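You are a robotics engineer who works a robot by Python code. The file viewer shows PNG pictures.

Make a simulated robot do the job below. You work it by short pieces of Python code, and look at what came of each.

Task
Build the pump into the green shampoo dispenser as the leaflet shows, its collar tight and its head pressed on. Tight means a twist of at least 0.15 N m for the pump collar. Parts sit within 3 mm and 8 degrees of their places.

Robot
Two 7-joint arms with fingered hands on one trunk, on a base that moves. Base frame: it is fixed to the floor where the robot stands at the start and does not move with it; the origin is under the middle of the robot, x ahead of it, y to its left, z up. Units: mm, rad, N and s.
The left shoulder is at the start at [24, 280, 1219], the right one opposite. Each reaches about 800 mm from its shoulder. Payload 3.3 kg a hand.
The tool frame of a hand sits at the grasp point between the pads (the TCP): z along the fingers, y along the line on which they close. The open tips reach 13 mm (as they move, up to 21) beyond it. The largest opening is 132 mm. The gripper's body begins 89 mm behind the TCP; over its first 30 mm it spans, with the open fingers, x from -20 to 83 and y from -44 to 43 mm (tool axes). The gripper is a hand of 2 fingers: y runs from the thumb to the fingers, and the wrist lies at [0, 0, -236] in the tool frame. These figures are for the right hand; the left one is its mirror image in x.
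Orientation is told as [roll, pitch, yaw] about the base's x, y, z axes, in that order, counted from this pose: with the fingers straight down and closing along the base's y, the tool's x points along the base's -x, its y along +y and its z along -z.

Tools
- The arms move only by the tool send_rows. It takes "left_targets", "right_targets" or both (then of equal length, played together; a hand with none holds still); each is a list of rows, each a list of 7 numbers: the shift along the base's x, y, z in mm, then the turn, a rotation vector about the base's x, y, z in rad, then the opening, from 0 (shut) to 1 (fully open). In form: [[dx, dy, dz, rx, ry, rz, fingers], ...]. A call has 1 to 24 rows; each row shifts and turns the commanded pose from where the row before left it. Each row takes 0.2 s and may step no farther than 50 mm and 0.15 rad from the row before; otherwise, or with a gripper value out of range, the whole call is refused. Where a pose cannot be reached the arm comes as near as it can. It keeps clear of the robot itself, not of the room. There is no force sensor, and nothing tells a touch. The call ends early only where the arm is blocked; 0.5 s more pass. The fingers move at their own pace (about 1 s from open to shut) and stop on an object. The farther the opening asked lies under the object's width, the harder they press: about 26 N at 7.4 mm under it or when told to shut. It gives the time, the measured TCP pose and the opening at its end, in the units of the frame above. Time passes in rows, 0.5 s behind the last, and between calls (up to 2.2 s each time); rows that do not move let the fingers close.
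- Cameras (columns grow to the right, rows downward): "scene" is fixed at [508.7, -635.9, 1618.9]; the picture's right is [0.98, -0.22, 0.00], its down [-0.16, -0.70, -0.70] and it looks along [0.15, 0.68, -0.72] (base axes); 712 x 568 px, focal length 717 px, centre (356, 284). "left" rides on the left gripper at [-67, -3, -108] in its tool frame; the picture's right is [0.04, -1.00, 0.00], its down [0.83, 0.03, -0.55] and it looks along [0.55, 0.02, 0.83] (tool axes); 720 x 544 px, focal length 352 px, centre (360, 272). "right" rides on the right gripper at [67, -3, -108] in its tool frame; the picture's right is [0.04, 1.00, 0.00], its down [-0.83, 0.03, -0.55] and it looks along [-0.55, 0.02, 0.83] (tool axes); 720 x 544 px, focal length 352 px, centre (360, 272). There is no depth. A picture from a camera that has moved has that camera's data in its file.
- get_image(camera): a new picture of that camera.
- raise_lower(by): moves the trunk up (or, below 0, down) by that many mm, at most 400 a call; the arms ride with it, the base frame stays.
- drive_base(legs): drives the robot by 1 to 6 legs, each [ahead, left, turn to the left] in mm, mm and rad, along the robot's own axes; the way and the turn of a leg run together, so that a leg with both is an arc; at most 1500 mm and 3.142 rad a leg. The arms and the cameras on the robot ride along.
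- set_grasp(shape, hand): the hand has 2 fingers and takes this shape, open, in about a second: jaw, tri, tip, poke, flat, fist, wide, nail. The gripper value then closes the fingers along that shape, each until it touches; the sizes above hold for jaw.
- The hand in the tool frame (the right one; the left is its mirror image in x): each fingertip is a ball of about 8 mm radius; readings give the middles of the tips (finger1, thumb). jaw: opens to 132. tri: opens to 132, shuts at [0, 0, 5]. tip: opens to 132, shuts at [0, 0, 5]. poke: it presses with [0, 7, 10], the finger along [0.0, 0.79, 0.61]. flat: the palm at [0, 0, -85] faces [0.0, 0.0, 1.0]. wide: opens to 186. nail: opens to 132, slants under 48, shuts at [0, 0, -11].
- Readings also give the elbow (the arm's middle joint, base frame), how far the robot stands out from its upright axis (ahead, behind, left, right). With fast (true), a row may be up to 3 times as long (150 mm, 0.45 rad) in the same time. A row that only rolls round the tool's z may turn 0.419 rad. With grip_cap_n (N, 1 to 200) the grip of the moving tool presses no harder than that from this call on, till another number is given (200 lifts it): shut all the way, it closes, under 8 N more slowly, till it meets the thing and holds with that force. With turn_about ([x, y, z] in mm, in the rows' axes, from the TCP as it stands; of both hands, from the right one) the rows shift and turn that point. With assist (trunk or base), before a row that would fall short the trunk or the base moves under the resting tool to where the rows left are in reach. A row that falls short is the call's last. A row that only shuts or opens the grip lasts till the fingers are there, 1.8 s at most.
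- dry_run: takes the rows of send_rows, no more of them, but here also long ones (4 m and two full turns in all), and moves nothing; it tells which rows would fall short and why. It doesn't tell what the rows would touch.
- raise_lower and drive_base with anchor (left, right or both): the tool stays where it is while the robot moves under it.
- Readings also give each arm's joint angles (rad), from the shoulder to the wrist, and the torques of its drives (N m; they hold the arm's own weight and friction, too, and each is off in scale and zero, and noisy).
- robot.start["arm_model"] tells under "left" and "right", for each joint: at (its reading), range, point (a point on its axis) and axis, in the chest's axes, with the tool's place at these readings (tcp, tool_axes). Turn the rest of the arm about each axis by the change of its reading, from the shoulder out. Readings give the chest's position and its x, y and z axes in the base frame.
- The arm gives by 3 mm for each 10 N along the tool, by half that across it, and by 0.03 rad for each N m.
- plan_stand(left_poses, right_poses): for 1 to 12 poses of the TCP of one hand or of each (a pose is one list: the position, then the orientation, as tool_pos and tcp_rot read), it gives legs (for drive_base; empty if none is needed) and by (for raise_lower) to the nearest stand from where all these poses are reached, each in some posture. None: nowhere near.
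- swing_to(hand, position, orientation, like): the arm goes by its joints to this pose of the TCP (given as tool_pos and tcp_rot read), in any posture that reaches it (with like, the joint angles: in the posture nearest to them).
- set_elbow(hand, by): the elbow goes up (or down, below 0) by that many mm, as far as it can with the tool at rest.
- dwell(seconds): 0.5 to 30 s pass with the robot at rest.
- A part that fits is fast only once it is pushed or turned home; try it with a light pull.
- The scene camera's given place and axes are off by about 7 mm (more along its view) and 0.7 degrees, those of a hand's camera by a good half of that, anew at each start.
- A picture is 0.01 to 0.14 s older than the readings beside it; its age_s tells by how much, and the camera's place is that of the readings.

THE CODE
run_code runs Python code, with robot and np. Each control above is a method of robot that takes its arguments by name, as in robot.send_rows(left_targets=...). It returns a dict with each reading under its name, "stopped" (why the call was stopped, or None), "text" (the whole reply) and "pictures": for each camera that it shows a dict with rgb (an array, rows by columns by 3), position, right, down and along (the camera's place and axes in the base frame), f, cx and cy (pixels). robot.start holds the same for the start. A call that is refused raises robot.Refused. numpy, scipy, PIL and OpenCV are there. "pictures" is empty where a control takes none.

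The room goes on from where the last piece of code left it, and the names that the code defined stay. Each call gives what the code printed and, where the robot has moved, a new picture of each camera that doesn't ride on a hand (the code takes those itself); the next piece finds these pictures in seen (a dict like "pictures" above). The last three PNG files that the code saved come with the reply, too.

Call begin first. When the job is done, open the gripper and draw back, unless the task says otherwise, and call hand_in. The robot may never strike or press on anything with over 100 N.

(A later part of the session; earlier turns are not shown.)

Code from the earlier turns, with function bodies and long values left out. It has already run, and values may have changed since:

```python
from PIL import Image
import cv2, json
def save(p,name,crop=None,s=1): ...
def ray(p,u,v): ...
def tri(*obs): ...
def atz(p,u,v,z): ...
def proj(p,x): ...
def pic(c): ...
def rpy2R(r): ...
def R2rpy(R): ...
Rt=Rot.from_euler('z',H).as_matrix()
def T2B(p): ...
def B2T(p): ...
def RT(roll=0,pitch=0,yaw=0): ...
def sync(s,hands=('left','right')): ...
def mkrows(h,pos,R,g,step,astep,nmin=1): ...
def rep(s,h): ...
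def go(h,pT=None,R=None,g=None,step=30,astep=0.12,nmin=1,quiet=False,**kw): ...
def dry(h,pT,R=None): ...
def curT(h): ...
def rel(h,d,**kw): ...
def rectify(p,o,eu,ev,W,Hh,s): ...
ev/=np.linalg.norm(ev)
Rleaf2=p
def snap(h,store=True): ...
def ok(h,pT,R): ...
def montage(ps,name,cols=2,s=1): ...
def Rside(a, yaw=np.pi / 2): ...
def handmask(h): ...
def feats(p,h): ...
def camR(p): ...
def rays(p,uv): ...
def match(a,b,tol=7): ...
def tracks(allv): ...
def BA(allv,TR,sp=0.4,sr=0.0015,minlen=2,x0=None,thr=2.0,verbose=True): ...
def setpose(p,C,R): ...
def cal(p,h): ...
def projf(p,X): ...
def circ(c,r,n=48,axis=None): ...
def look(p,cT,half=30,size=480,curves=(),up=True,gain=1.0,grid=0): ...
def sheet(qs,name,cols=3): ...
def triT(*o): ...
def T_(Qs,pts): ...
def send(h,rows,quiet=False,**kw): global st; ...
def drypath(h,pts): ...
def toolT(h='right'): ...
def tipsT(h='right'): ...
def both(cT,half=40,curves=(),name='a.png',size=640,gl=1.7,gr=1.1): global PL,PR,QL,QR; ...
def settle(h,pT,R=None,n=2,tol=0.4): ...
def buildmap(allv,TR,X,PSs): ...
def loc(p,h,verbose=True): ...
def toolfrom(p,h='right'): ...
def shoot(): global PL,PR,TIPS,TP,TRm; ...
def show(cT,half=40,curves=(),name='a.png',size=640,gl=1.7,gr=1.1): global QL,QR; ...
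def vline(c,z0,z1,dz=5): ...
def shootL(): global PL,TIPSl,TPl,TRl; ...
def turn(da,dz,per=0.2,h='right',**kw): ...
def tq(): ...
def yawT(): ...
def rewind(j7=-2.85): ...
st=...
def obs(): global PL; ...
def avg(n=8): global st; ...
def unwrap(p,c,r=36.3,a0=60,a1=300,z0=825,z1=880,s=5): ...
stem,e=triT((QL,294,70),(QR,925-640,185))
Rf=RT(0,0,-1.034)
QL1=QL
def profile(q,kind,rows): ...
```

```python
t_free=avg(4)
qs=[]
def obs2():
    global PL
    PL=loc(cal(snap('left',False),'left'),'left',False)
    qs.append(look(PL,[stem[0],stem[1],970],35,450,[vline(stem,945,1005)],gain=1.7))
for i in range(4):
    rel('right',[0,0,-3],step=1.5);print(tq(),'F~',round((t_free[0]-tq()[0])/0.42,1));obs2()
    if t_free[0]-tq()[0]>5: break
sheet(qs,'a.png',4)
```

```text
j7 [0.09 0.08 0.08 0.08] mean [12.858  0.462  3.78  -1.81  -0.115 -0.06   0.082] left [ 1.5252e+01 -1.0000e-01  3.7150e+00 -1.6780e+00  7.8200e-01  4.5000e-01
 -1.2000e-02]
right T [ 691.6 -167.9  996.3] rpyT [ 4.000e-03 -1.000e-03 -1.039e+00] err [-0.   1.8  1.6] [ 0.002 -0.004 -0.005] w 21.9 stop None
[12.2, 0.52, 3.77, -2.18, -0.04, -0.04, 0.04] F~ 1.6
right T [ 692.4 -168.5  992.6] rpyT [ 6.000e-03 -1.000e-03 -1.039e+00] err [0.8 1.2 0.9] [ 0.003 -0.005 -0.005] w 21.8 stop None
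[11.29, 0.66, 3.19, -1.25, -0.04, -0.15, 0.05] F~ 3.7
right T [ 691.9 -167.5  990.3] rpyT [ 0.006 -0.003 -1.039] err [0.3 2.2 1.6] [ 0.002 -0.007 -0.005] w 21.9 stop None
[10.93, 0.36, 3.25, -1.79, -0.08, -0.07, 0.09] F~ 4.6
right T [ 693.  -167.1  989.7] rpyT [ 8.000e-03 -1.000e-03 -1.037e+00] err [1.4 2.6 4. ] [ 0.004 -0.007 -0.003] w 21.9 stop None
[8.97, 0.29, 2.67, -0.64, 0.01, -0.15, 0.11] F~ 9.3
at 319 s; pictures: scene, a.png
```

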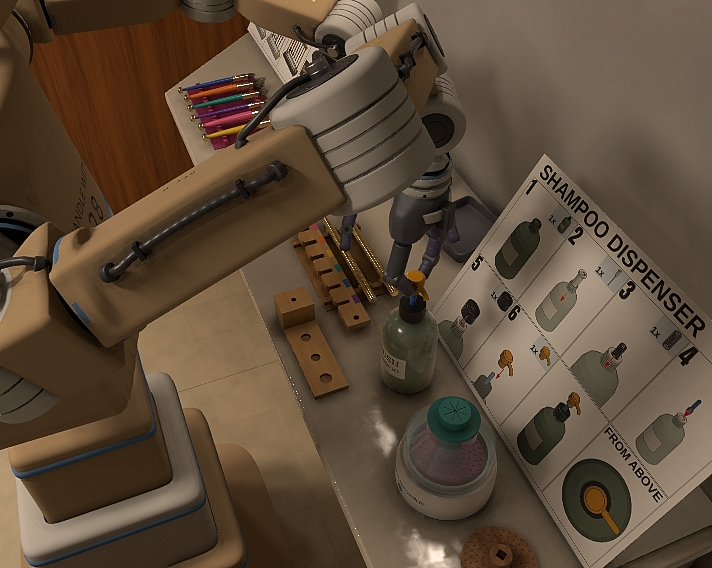

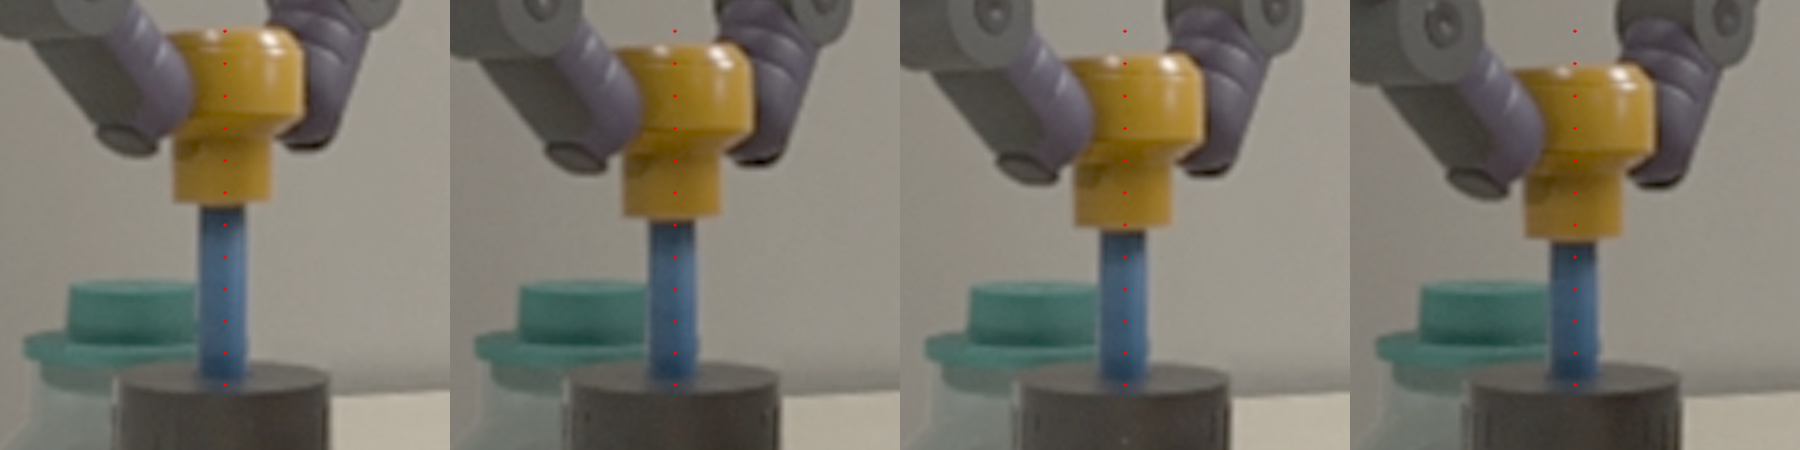

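```python
go('right',g=0,grip_cap_n=24,nmin=2,quiet=True)
qs=[]
for i in range(4):
    rel('right',[0,0,-3],step=1.5);F=(t_free[0]-tq()[0])/0.42;print(tq(),'F~',round(F,1),st['right_fingertips']);obs2()
    if F>24: break
sheet(qs,'a.png',4)
```

```text
right T [ 691.9 -167.   984.1] rpyT [ 0.005  0.002 -1.037] err [0.3 2.7 1.4] [ 0.005 -0.002 -0.003] w 22.6 stop None
[9.6, 0.49, 2.7, -0.61, 0.0, -0.15, 0.1] F~ 7.8 [[0.7, 18.2, 4.2], [-0.2, -17.3, 2.7]]
right T [ 692.5 -166.9  983.7] rpyT [ 7.000e-03 -1.000e-03 -1.038e+00] err [0.9 2.8 4. ] [ 0.004 -0.006 -0.004] w 22.9 stop None
[8.63, -0.55, 1.72, -1.09, 0.15, -0.12, 0.04] F~ 10.1 [[0.5, 17.1, 4.5], [-0.2, -17.3, 2.7]]
right T [ 693.1 -166.6  983.2] rpyT [ 9.000e-03 -1.000e-03 -1.038e+00] err [1.5 3.1 6.5] [ 0.005 -0.007 -0.004] w 23.0 stop None
[6.32, -0.35, 0.42, -0.02, 0.07, -0.09, 0.03] F~ 15.6 [[0.5, 17.1, 4.5], [-0.2, -17.3, 2.7]]
right T [ 690.8 -166.3  983.1] rpyT [ 9.000e-03 -1.000e-03 -1.038e+00] err [-0.8  3.4  9.4] [ 0.005 -0.007 -0.004] w 23.8 stop None
[4.01, -1.3, -0.1, 0.11, 0.52, -0.3, 0.03] F~ 21.1 [[0.5, 17.1, 4.5], [-0.2, -17.3, 2.7]]
at 322 s; pictures: scene, a.png
```

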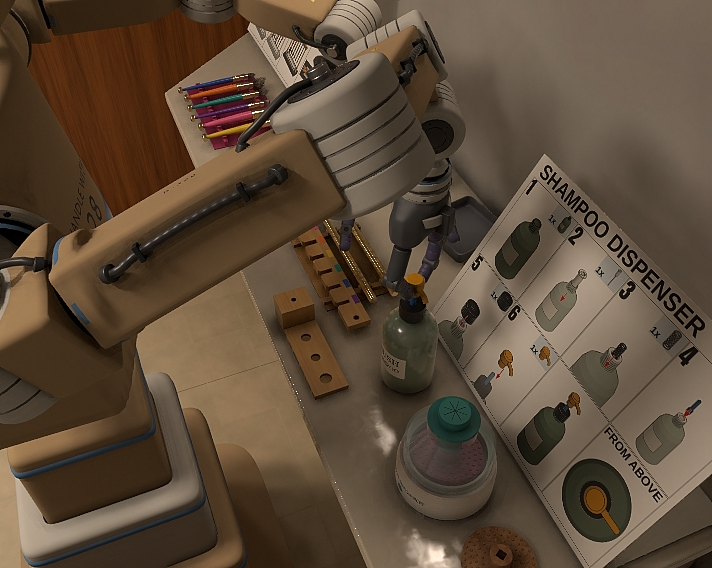

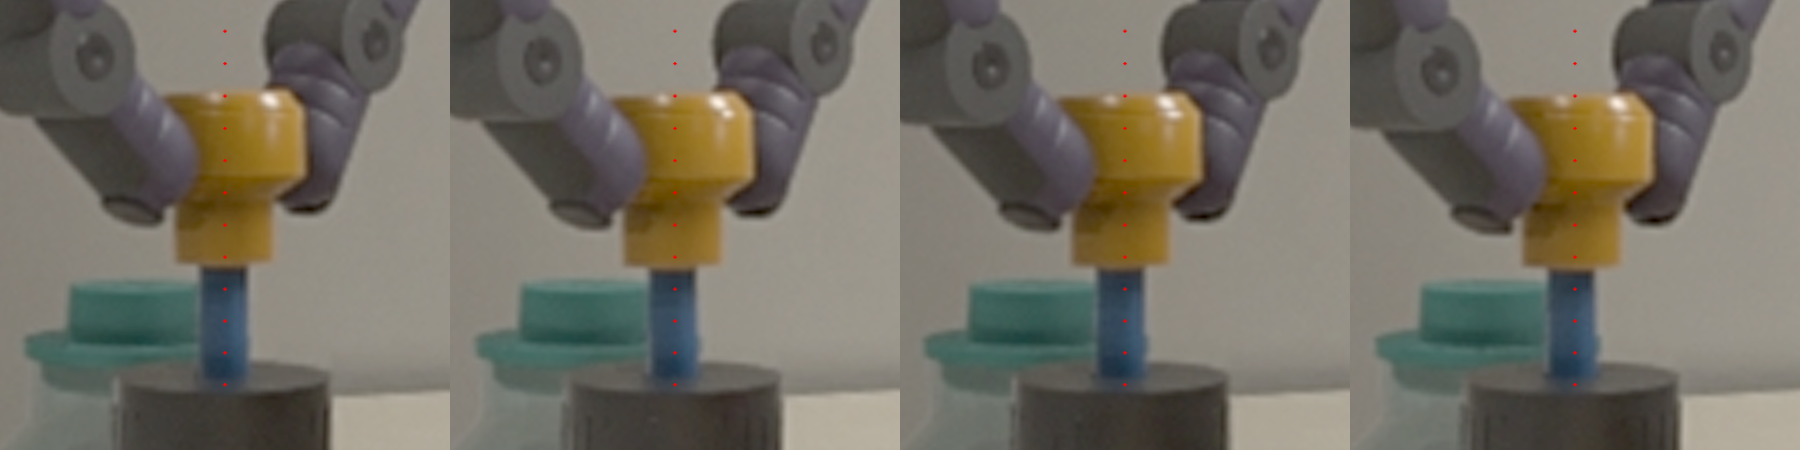

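```python
qs=[]
rel('right',[0,0,8.5],step=2);print(tq());obs2()
go('right',g=30/132);obs2()
go('right',g=40/132)
rel('right',[0,0,35],step=7);obs2()
sheet(qs,'b.png',3)
shoot();show([stem[0],stem[1],965],45,[vline(stem,945,1005)],size=760)
```

```text
right T [ 693.  -166.8  983.6] rpyT [ 5.000e-03 -1.000e-03 -1.037e+00] err [1.4 2.9 1.4] [ 0.002 -0.004 -0.003] w 23.6 stop None
[11.03, 0.53, 3.14, -1.04, -0.17, -0.11, 0.13]
right T [ 692.  -166.9  981.1] rpyT [ 3.000e-03 -1.000e-03 -1.037e+00] err [ 0.4  2.8 -1.1] [ 0.001 -0.003 -0.003] w 28.0 stop None
right T [ 692.  -166.9  981.3] rpyT [ 3.000e-03 -1.000e-03 -1.037e+00] err [ 0.4  2.8 -0.9] [ 0.001 -0.003 -0.003] w 39.7 stop None
right T [ 693.4 -168.7 1018. ] rpyT [ 5.000e-03 -1.000e-03 -1.037e+00] err [1.8 1.  0.8] [ 0.002 -0.004 -0.003] w 39.7 stop None
loc left 19 inl 7 shift [-0.3 -0.5  0.5] [-0.4 -0.8 -0.6]
loc right 52 inl 40 shift [0.4 0.1 0.8] [-0.4 -1.9  0.6]
tool(cam) [ 692.2 -167.2 1017.8] [ 0.006 -0.    -1.038] cmd [ 691.6 -169.7 1017.2] tips [[717.1, -153.5, 1012.9], [667.3, -182.1, 1014.0]]
at 326 s; pictures: scene, b.png, a.png
```

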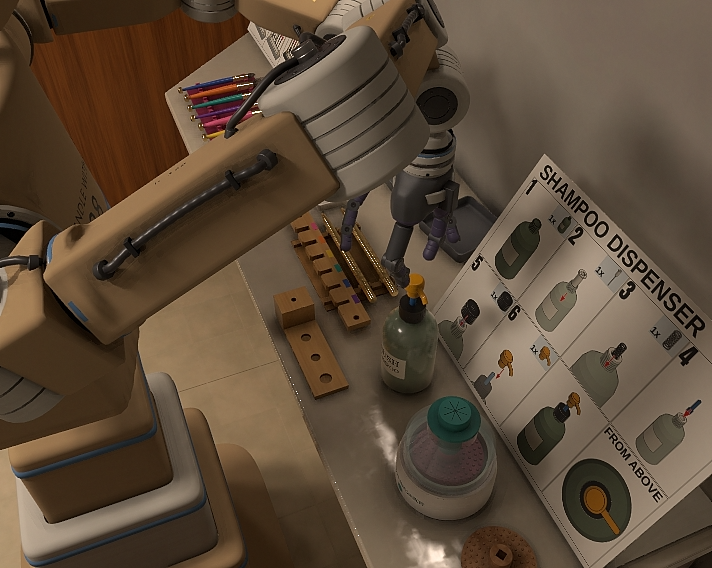

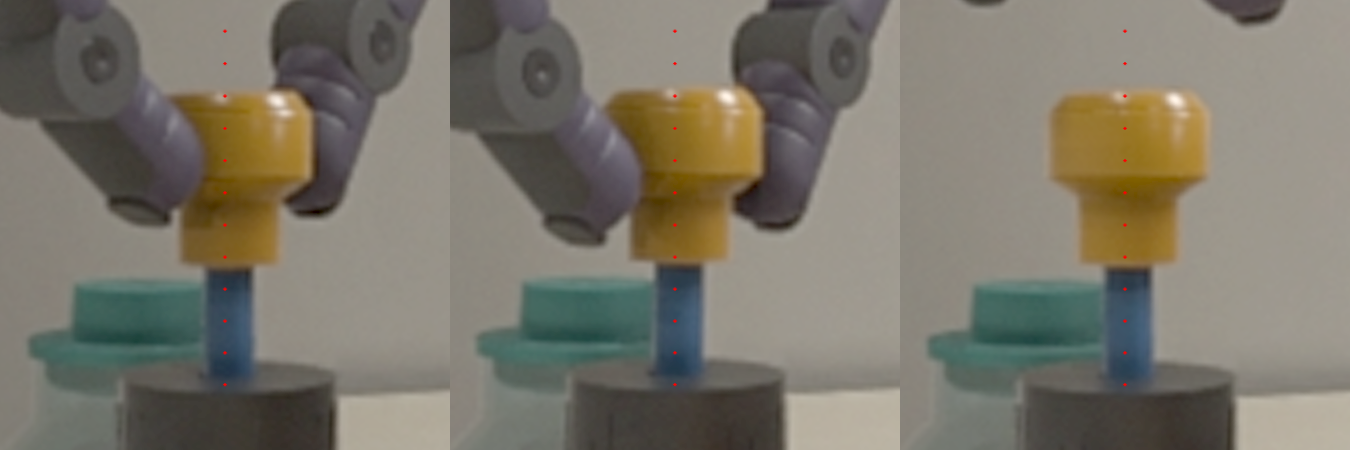

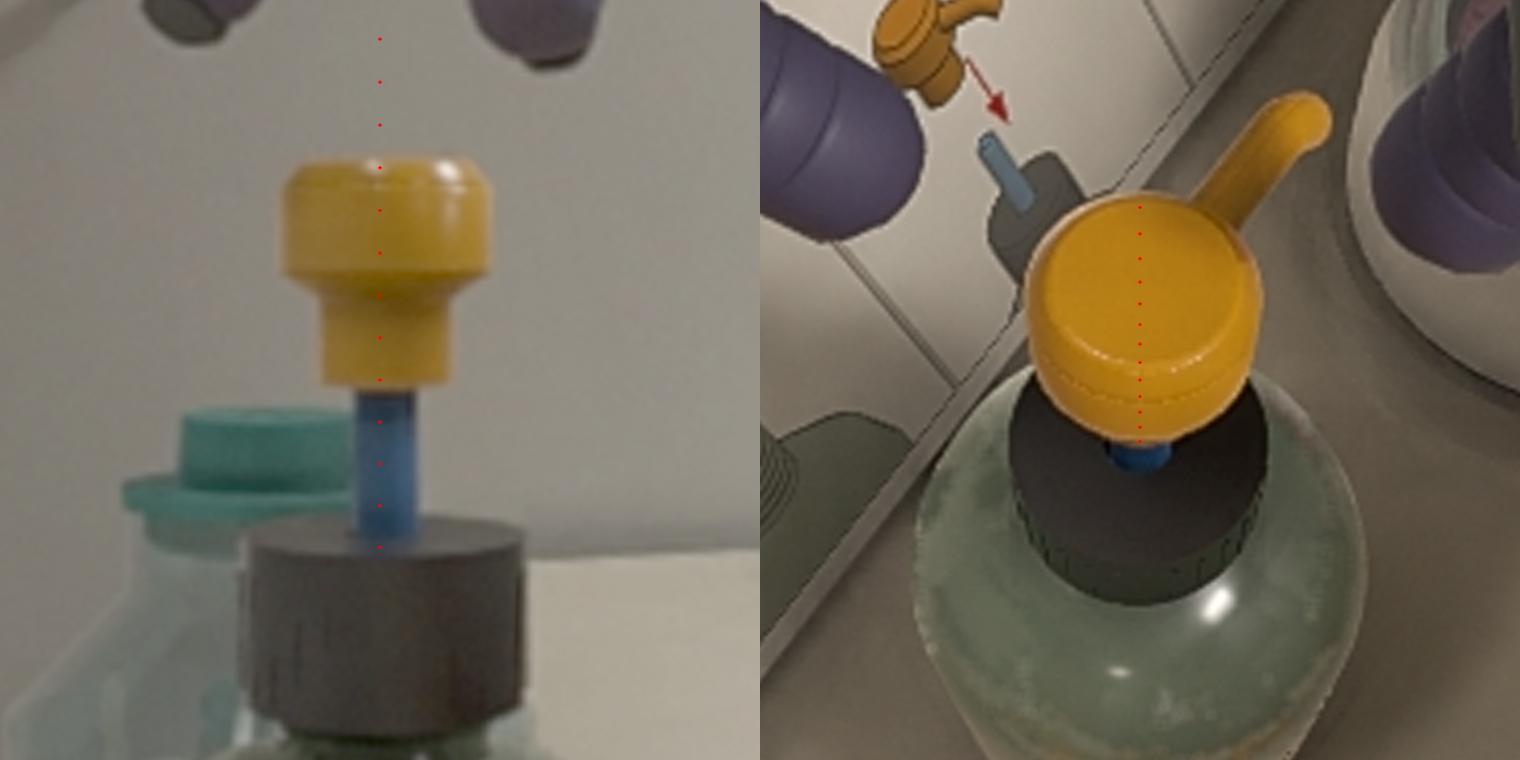

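```python
o_=T2B([919,-80,1065])+ev*150
eu=T2B([0,-1,0])
im1=rectify(Rleaf2,o_+eu*235+ev*22,eu,ev,70,65,12)
im2=rectify(Rleaf2,o_+eu*125+ev*95,eu,ev,70,65,12)
im=np.hstack([im1,im2]);im=(255*(im/255.)**(1/1.6)).astype(np.uint8);Image.fromarray(im).save('a.png')
hc=B2T(atz(QR,1144-760,279,990.8));tip=B2T(atz(QR,1299-760,120,982.6));print(hc,tip,np.degrees(np.arctan2(*(tip-hc)[[1,0]]))%360)
```

```text
[ 691.9 -166.9  990.8] [ 690.8 -197.3  982.6] 267.92770155438086
at 326 s; pictures: a.png
```

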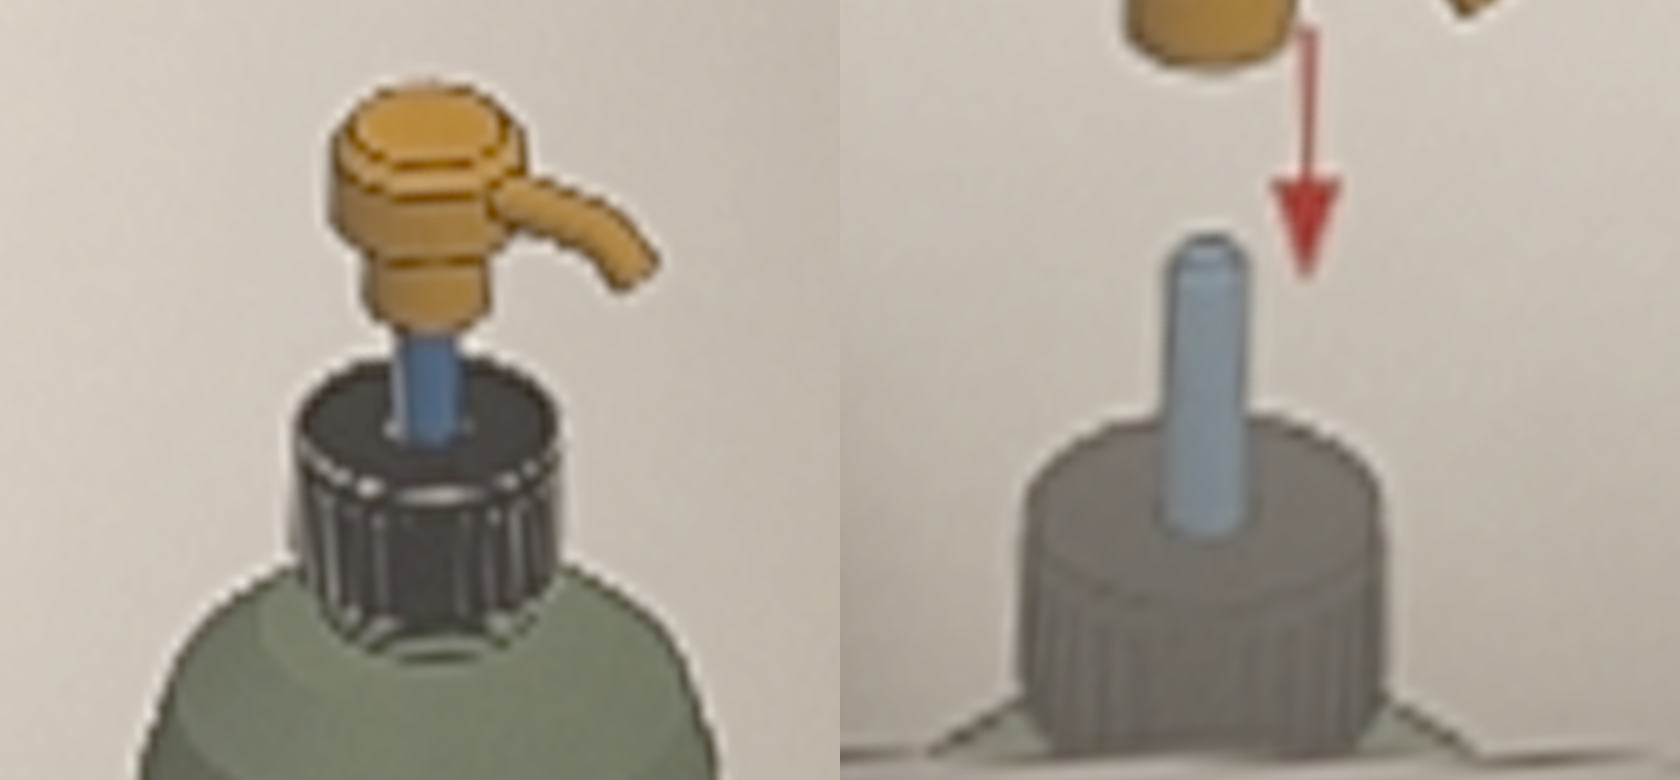

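```python
go('left',[680,60,1000],Rside(-0.6,1.5));go('left',[620,170,1020],Rside(-0.3,1.57))
go('right',[700,-167,1030],RT(0,0,0),g=1.0)
go('right',[752,-167,1030]);PA=loc(cal(snap('right',False),'right'),'right')
go('right',[640,-167,1030])
Rv=RT(0,-0.45,0)
o,t=ok('right',[610,-172,925],Rv);print(t)
if o:
    go('right',[605,-172,1010],RT(0,-0.2,0));go('right',[610,-172,925],Rv)
PF=loc(cal(snap('right',False),'right'),'right')
def ortho(p,c,z,half=45,s=8):
    g=(np.arange(2*half*s)+.5)/s-half
    X=np.stack([c[0]-g[:,None]+0*g[None],c[1]-g[None]+0*g[:,None],np.full((len(g),len(g)),z)],-1)@Rt.T
    q=X-p['position'];zz=q@p['along']
    return cv2.remap(np.asarray(p['rgb']).astype(np.uint8),(p['cx']+p['f']*(q@p['right'])/zz-.5).astype(np.float32),(p['cy']+p['f']*(q@p['down'])/zz-.5).astype(np.float32),cv2.INTER_CUBIC)
im=ortho(PA,hc,984);cv2.line(im,(360,360),(720,360),(255,0,0),1);Image.fromarray(im).save('a.png')
sheet([look(PF,[hc[0],hc[1],900],115,900,[vline(hc,800,1000,10)],gain=1.2)],'b.png',1)
Image.fromarray(unwrap(PF,hc,35.5,a0=60)).save('c.png')
```

```text
left T [682.7  60.3 998.7] rpyT [-0.002  0.597  1.509] err [ 2.7  0.3 -1.3] [ 0.003 -0.001  0.01 ] w 131.2 stop None
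left T [ 624.3  168.9 1019.1] rpyT [-0.006  0.297  1.571] err [ 4.3 -1.1 -0.9] [ 0.004 -0.005  0.003] w 131.2 stop None
right T [ 700.5 -165.2 1027.5] rpyT [ 0.001  0.002 -0.006] err [ 0.5  1.8 -2.5] [ 0.001  0.002 -0.006] w 131.7 stop None
right T [ 753.1 -164.7 1029.6] rpyT [ 0.004  0.003 -0.004] err [ 1.1  2.3 -0.4] [ 0.003  0.004 -0.004] w 131.7 stop None
loc right 75 inl 60 shift [-0.5  0.6 -0.2] [-0.5  1.5  0.1]
right T [ 641.  -164.8 1029. ] rpyT [ 0.003  0.    -0.004] err [ 1.   2.2 -1. ] [ 0.003  0.001 -0.004] w 131.7 stop None
every row is in reach
right fingertips at the last pose, as now bent (base frame): [[621.0, 12.0, 920.0], [646.0, -134.0, 919.0]]
right T [ 605.6 -170.  1010.4] rpyT [ 0.006 -0.204 -0.007] err [0.6 2.  0.4] [ 0.006 -0.003 -0.006] w 131.7 stop None
right T [ 611.3 -168.3  925. ] rpyT [ 0.008 -0.447 -0.009] err [1.3 3.7 0. ] [ 0.007  0.004 -0.006] w 131.7 stop None
loc right 39 inl 33 shift [-1.2 -0.3 -0.4] [-0.4  0.5 -0.4]
at 336 s; pictures: scene, a.png, b.png, c.png
```

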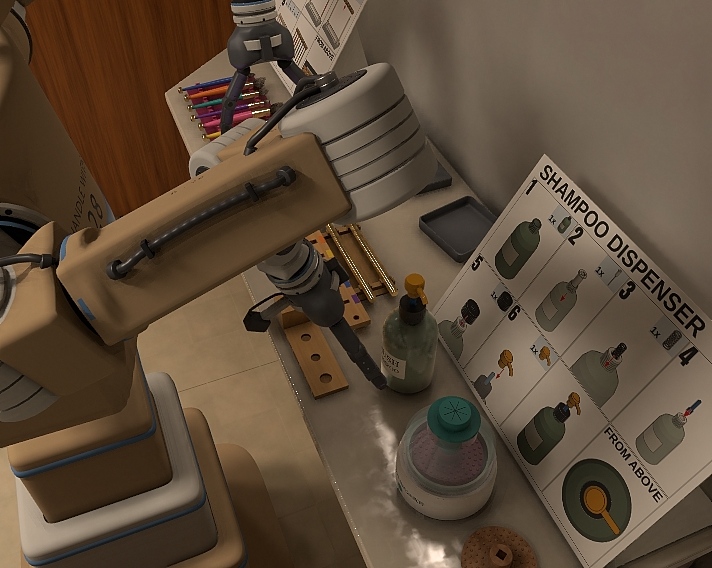

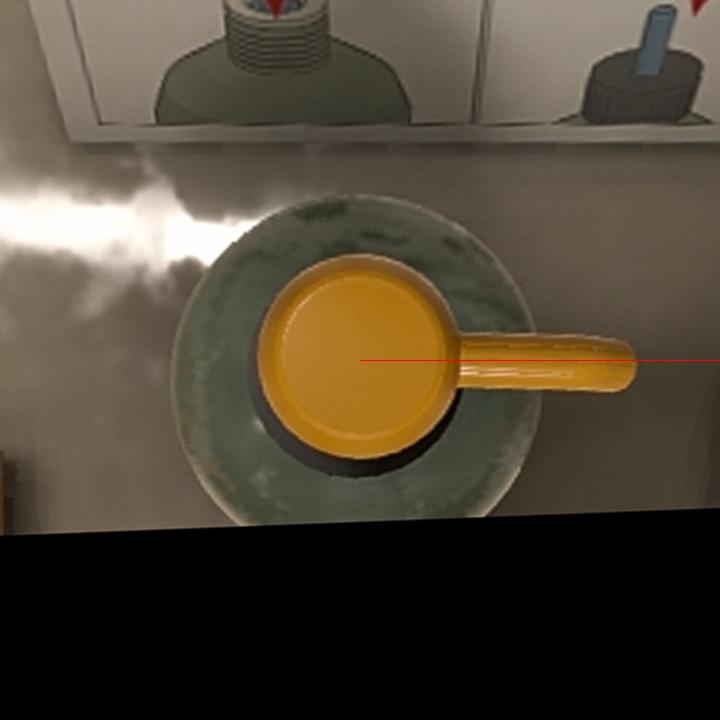

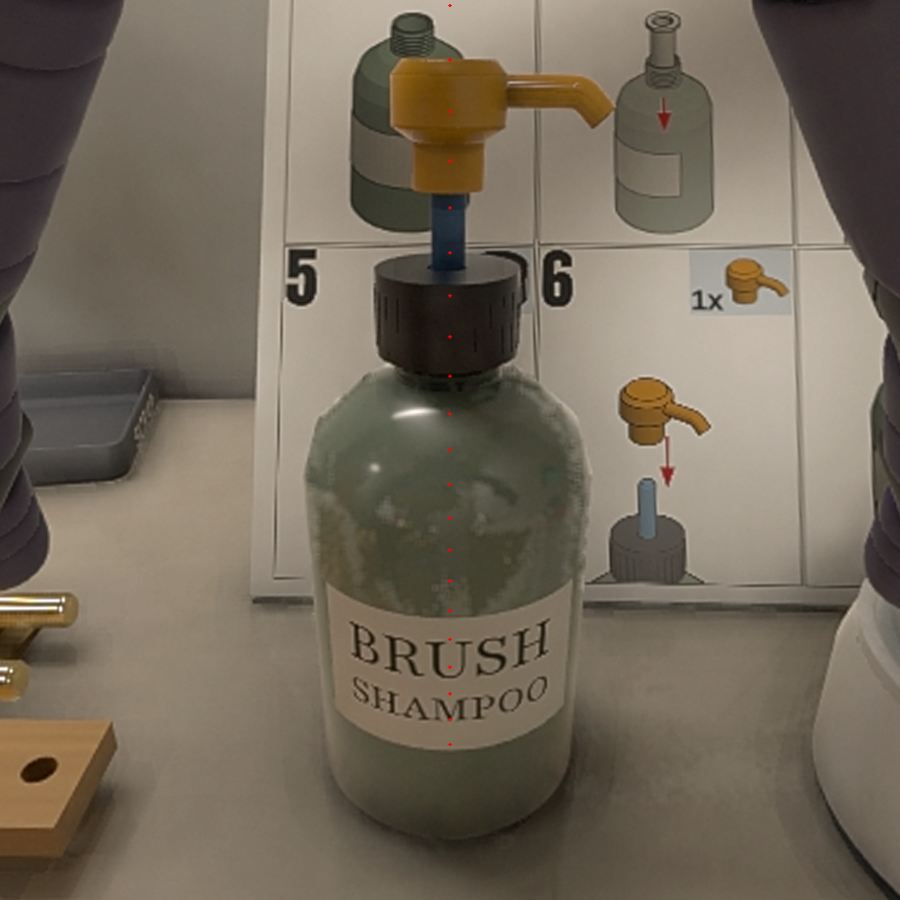

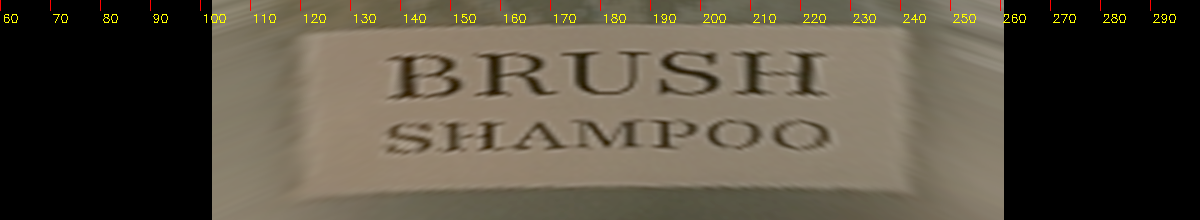

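```python
go('right',[605,-172,1030],RT(0,0,0),step=20)
go('right',[691.3,-169.3,1025],Rf,g=38/132,step=20)
go('left',[660,40,980],Rside(-0.7,1.6));go('left',[688,-55,950],Rside(-0.85,1.57))
go('right',[691.3,-169.3,988.5],step=7);go('right',g=31/132)
shoot();show([hc[0],hc[1],975],35,[vline(hc,945,1005),TIPS])
```

```text
right T [ 605.1 -169.3 1028.7] rpyT [ 0.006 -0.004 -0.005] err [ 0.1  2.7 -1.3] [ 0.007 -0.003 -0.005] w 131.7 stop None
right T [ 692.4 -165.2 1022.8] rpyT [ 0.004 -0.004 -1.04 ] err [ 1.1  4.1 -2.2] [-0.    -0.006 -0.006] w 36.8 stop None
left T [663.4  40.1 978.4] rpyT [1.000e-03 6.930e-01 1.604e+00] err [ 3.4  0.1 -1.6] [0.007 0.002 0.003] w 131.2 stop None
left T [690.3 -55.4 947.5] rpyT [0.007 0.845 1.58 ] err [ 2.3 -0.4 -2.5] [0.004 0.005 0.005] w 131.2 stop None
right T [ 691.3 -165.9  987.8] rpyT [ 6.000e-03 -1.000e-03 -1.037e+00] err [ 0.   3.4 -0.7] [ 0.003 -0.005 -0.003] w 37.6 stop None
right T [ 693.2 -166.1  987.1] rpyT [ 6.000e-03 -1.000e-03 -1.037e+00] err [ 1.9  3.2 -1.4] [ 0.003 -0.005 -0.003] w 30.4 stop None
loc left 26 inl 18 shift [0.9 0.6 0.8] [ 0.6 -1.4  1.8]
loc right 37 inl 33 shift [ 0.3 -0.2  1.2] [-1.4 -2.   0. ]
tool(cam) [ 692.3 -165.5  987.6] [ 0.008 -0.004 -1.036] cmd [ 691.3 -169.3  988.5] tips [[712.5, -153.4, 983.6], [671.9, -177.6, 982.2]]
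at 346 s; pictures: scene, a.png
```

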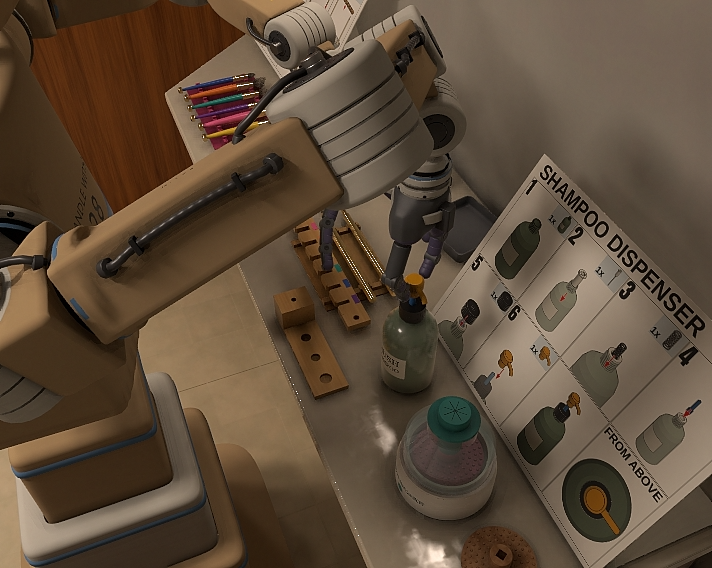

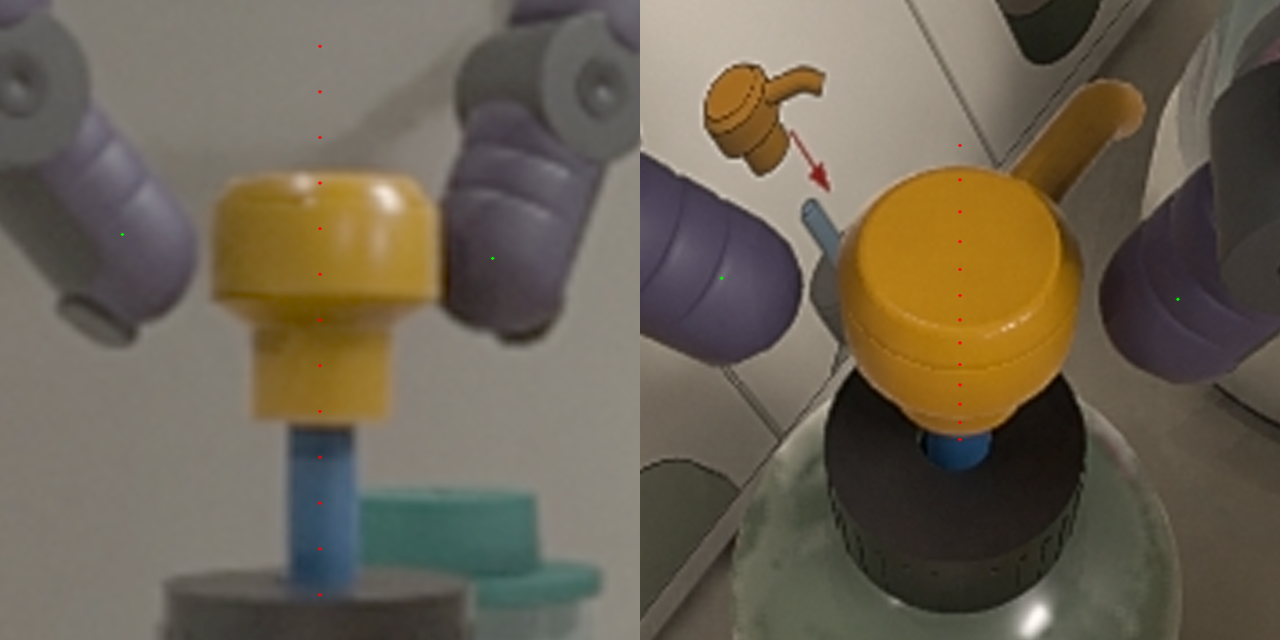

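```python
rel('right',[-0.9,-1.2,0],quiet=True)
go('right',g=0,grip_cap_n=10)
qs=[];qb=[]
def obs3():
    global PL
    PL=loc(cal(snap('left',False),'left'),'left',False)
    qs.append(look(PL,[hc[0],hc[1],962],42,450,[vline(hc,920,1005)],gain=1.7));qb.append(look(PL,[hc[0],hc[1],835],55,450,[vline(hc,790,890,10)],gain=1.7))
obs3()
turn(0.07,0,per=0.035);print(tq());obs3()
rel('right',[0,0,6],step=1.5);print(tq());obs3()
rel('right',[0,0,-6],step=1.5);rel('right',[0,0,-5],step=1.5);print(tq());rel('right',[0,0,4.5],step=1.5);obs3()
sheet(qs+qb,'a.png',4)
```

```text
right T [ 692.1 -166.6  987.3] rpyT [ 6.000e-03 -1.000e-03 -1.037e+00] err [ 1.7  3.9 -1.2] [ 0.003 -0.005 -0.003] w 20.4 stop None
right T [ 691.3 -167.9  987.2] rpyT [ 0.003 -0.004 -0.973] err [ 0.9  2.6 -1.3] [-0.001 -0.005 -0.009] w 20.4 stop None
[13.32, 0.18, 3.19, -2.3, -0.07, -0.01, 0.09]
right T [ 692.1 -168.3  992.3] rpyT [ 0.003 -0.004 -0.973] err [ 1.7  2.2 -2.2] [-0.001 -0.005 -0.009] w 20.4 stop None
[14.78, 1.18, 4.41, -2.48, -0.19, -0.03, 0.02]
right T [ 692.2 -167.5  987.7] rpyT [ 0.003 -0.004 -0.973] err [ 1.8  3.  -0.8] [-0.001 -0.005 -0.009] w 20.4 stop None
right T [ 693.  -167.2  984.5] rpyT [ 0.003 -0.004 -0.973] err [2.6 3.3 1. ] [-0.001 -0.005 -0.009] w 20.7 stop None
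[9.36, -0.3, 2.28, -1.44, -0.07, -0.23, 0.04]
right T [ 692.8 -167.5  986.2] rpyT [ 0.002 -0.004 -0.973] err [ 2.4  3.  -1.8] [-0.001 -0.004 -0.009] w 20.5 stop None
at 353 s; pictures: scene, a.png
```

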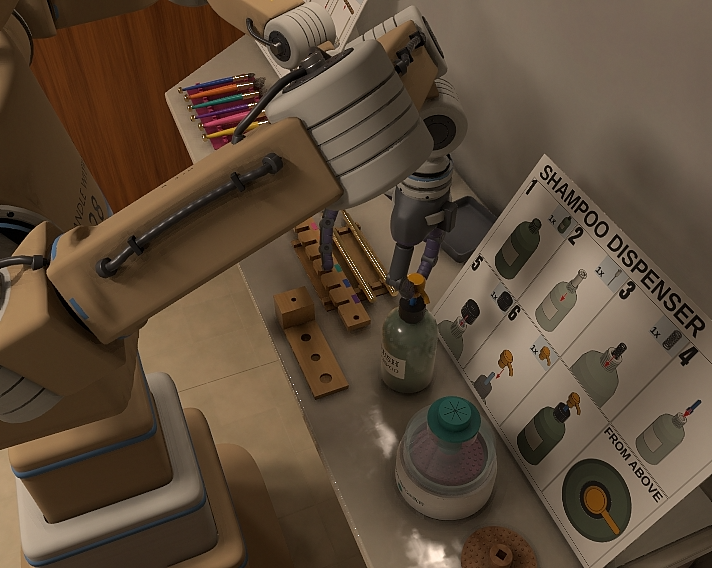

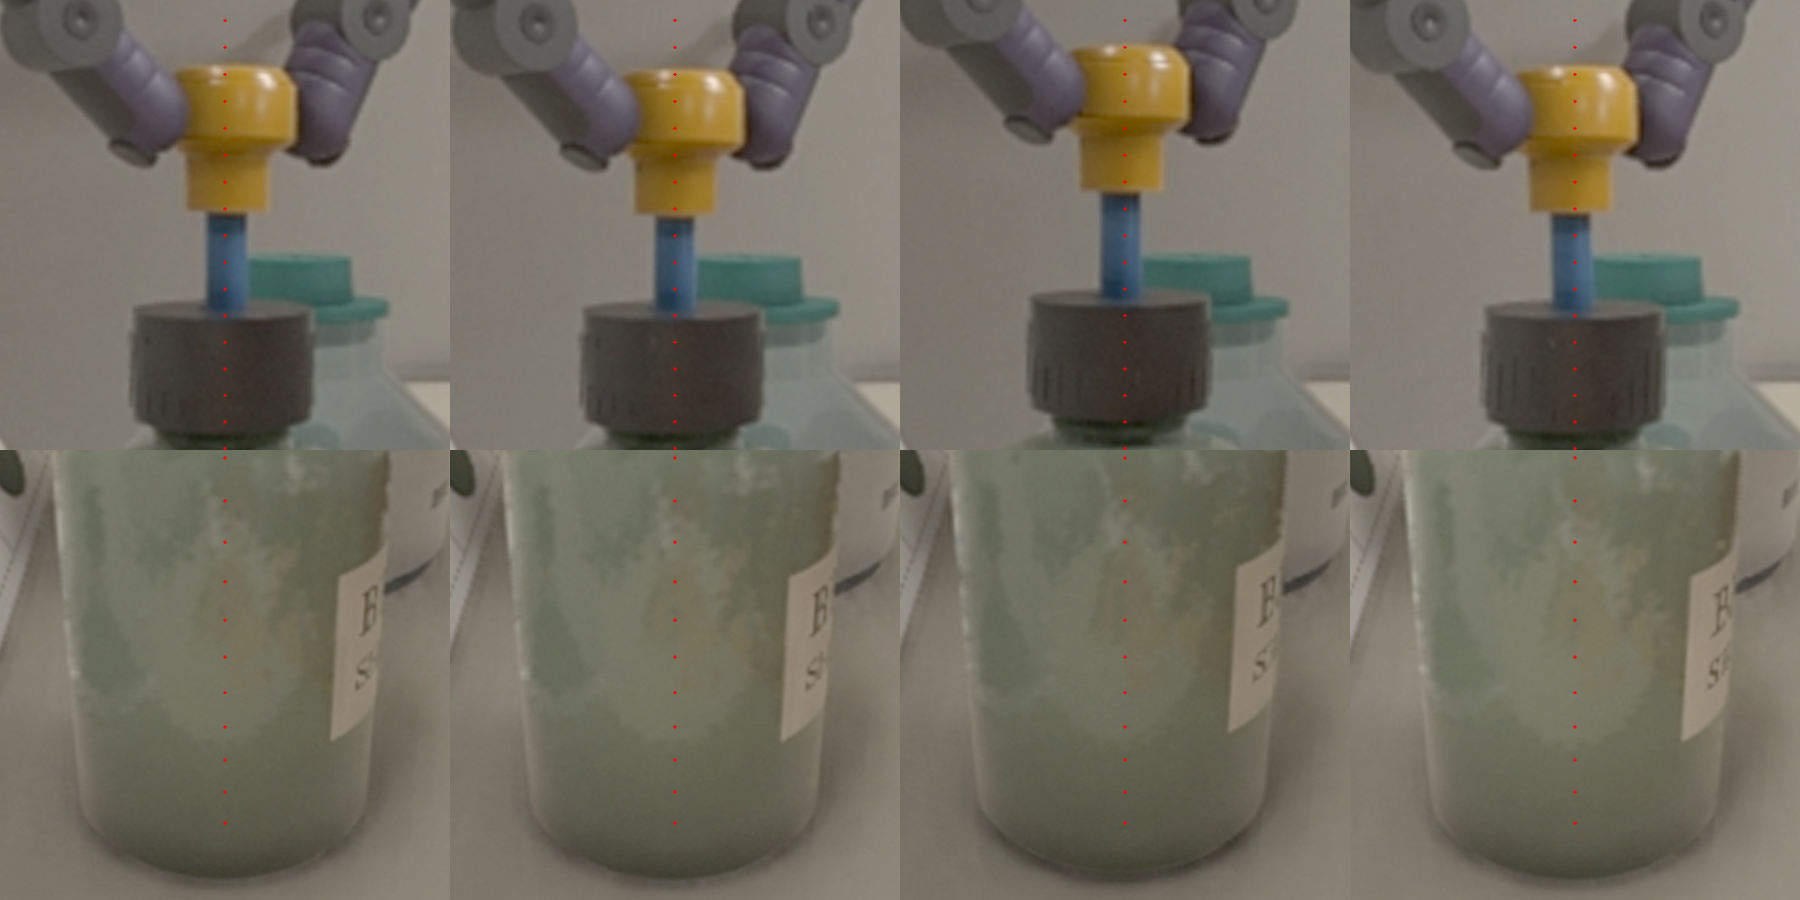

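```python
go('right',g=30/132);go('right',g=50/132)
rel('right',[0,0,45],step=8)
shoot();show([hc[0],hc[1],962],45,[vline(hc,920,1005)],name='b.png')
go('left',[660,60,1000],Rside(-0.6,1.57));go('left',[600,200,1060],RT(0,0,1.57))
go('right',[745,-167,1040],RT(0,0,0),g=1.0);PA=loc(cal(snap('right',False),'right'),'right')
im=ortho(PA,hc,984);cv2.line(im,(360,360),(720,360),(255,0,0),1);Image.fromarray(im).save('a.png')
go('right',[640,-200,1090]);go('right',[560,-230,1090])
PF=snap('right',False);save(PF,'c.png',s=1.5)
st=robot.dwell(seconds=2)
```

```text
right T [ 692.3 -167.   986.1] rpyT [ 0.003 -0.004 -0.973] err [ 1.9  3.5 -1.9] [-0.001 -0.005 -0.009] w 29.0 stop None
right T [ 692.4 -167.   986.1] rpyT [ 0.003 -0.004 -0.973] err [ 2.   3.5 -1.9] [-0.001 -0.005 -0.009] w 49.1 stop None
right T [ 690.8 -166.4 1031.4] rpyT [ 0.003 -0.004 -0.973] err [ 0.4  4.1 -1.6] [-0.001 -0.005 -0.009] w 49.2 stop None
loc left 21 inl 17 shift [1.  0.6 0.8] [ 0.5 -1.4  1.9]
loc right 54 inl 44 shift [-0.8 -0.1  0.4] [-1.4  1.3  0.2]
tool(cam) [ 690.8 -166.  1032.7] [ 0.003 -0.001 -0.973] cmd [ 690.4 -170.5 1033. ] tips [[718.8, -147.1, 1027.8], [664.2, -185.6, 1028.0]]
left T [663.4  60.2 999.5] rpyT [-1.00e-03  5.98e-01  1.57e+00] err [ 3.4  0.2 -0.5] [ 0.002 -0.     0.001] w 131.2 stop None
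left T [ 603.6  199.4 1058.5] rpyT [-0.004  0.     1.577] err [ 3.6 -0.6 -1.5] [ 0.001 -0.004  0.007] w 131.2 stop None
right T [ 747.3 -163.8 1038.5] rpyT [ 0.005  0.003 -0.002] err [ 2.3  3.2 -1.5] [ 0.004  0.004 -0.002] w 131.0 stop None
loc right 64 inl 51 shift [0.6 0.1 0.3] [ 0.4 -1.8  0.2]
right T [ 640.5 -196.8 1089.2] rpyT [ 0.006 -0.001 -0.003] err [ 0.5  3.2 -0.8] [ 0.006  0.    -0.003] w 131.0 stop None
right T [ 561.6 -227.7 1090.5] rpyT [ 0.006 -0.001 -0.003] err [1.6 2.3 0.5] [ 0.006  0.    -0.003] w 131.0 stop None
at 368 s; pictures: scene, b.png, a.png, c.png
```

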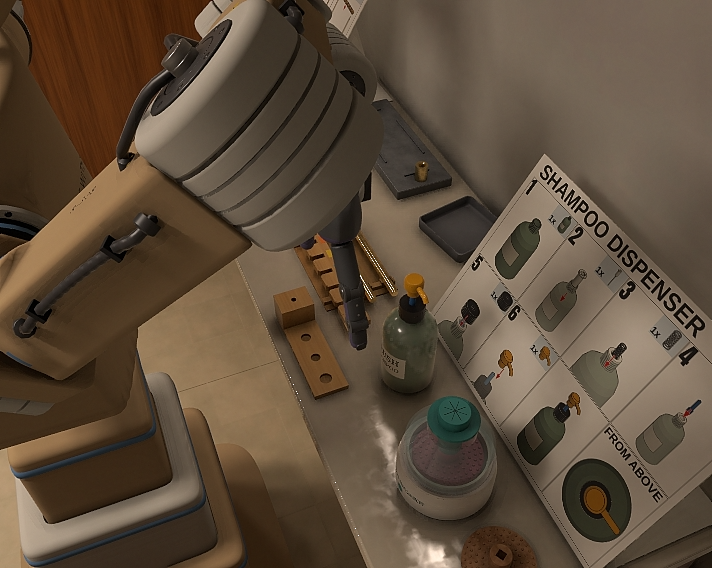

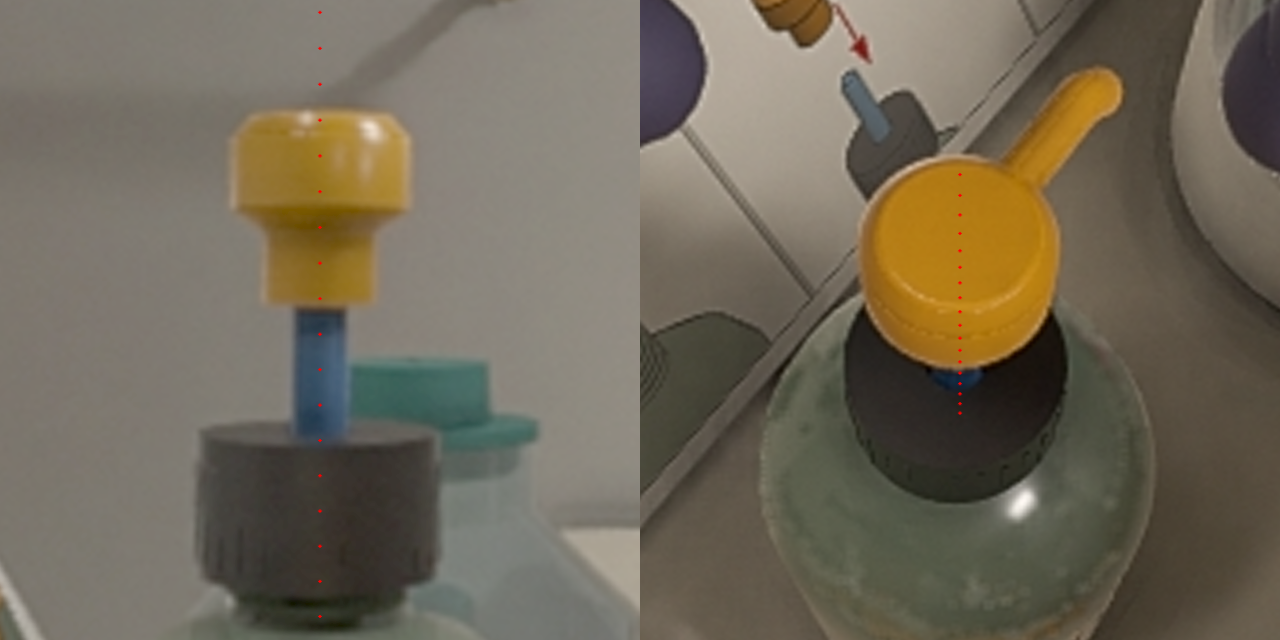

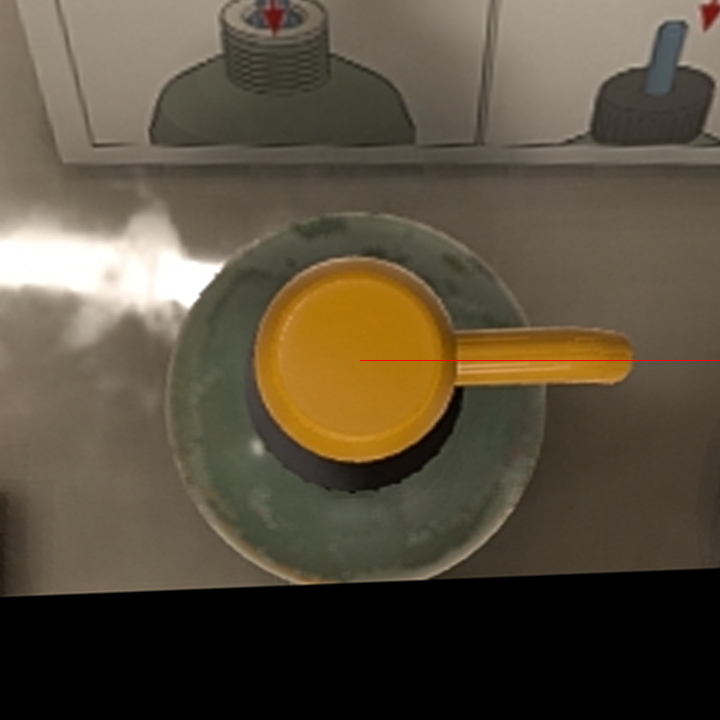

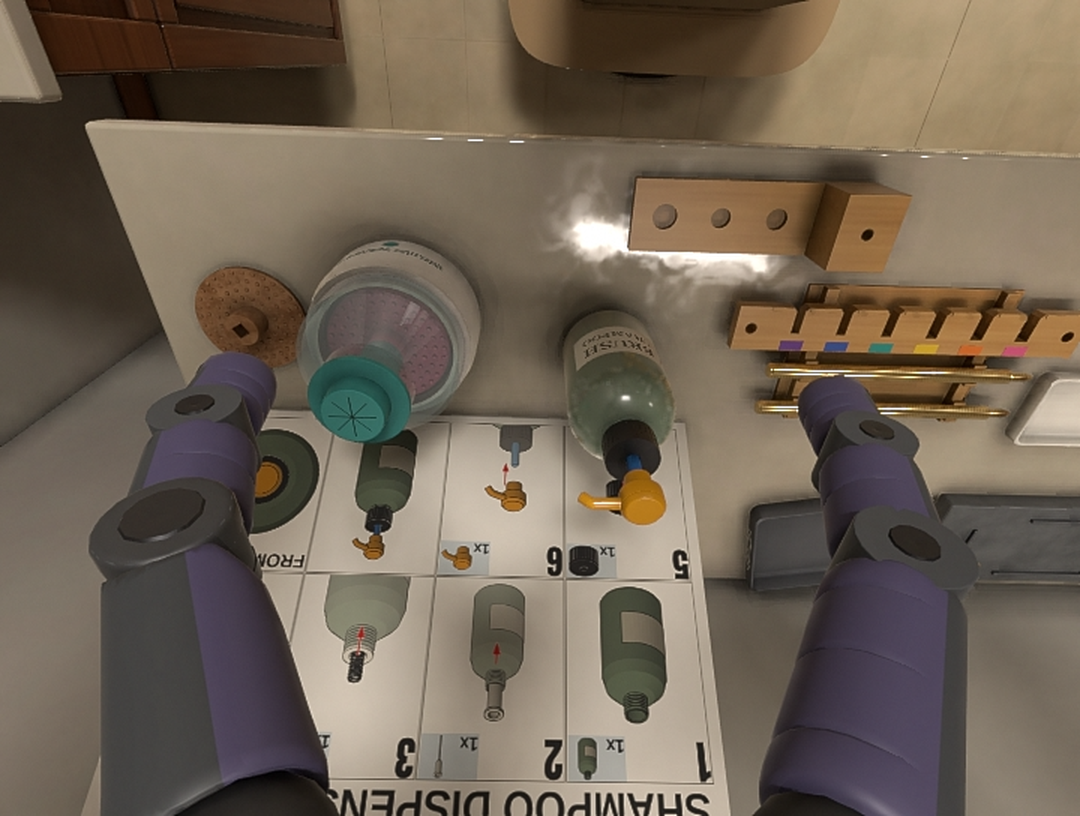

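Request:
hand_in()

```text
Handed in.
```

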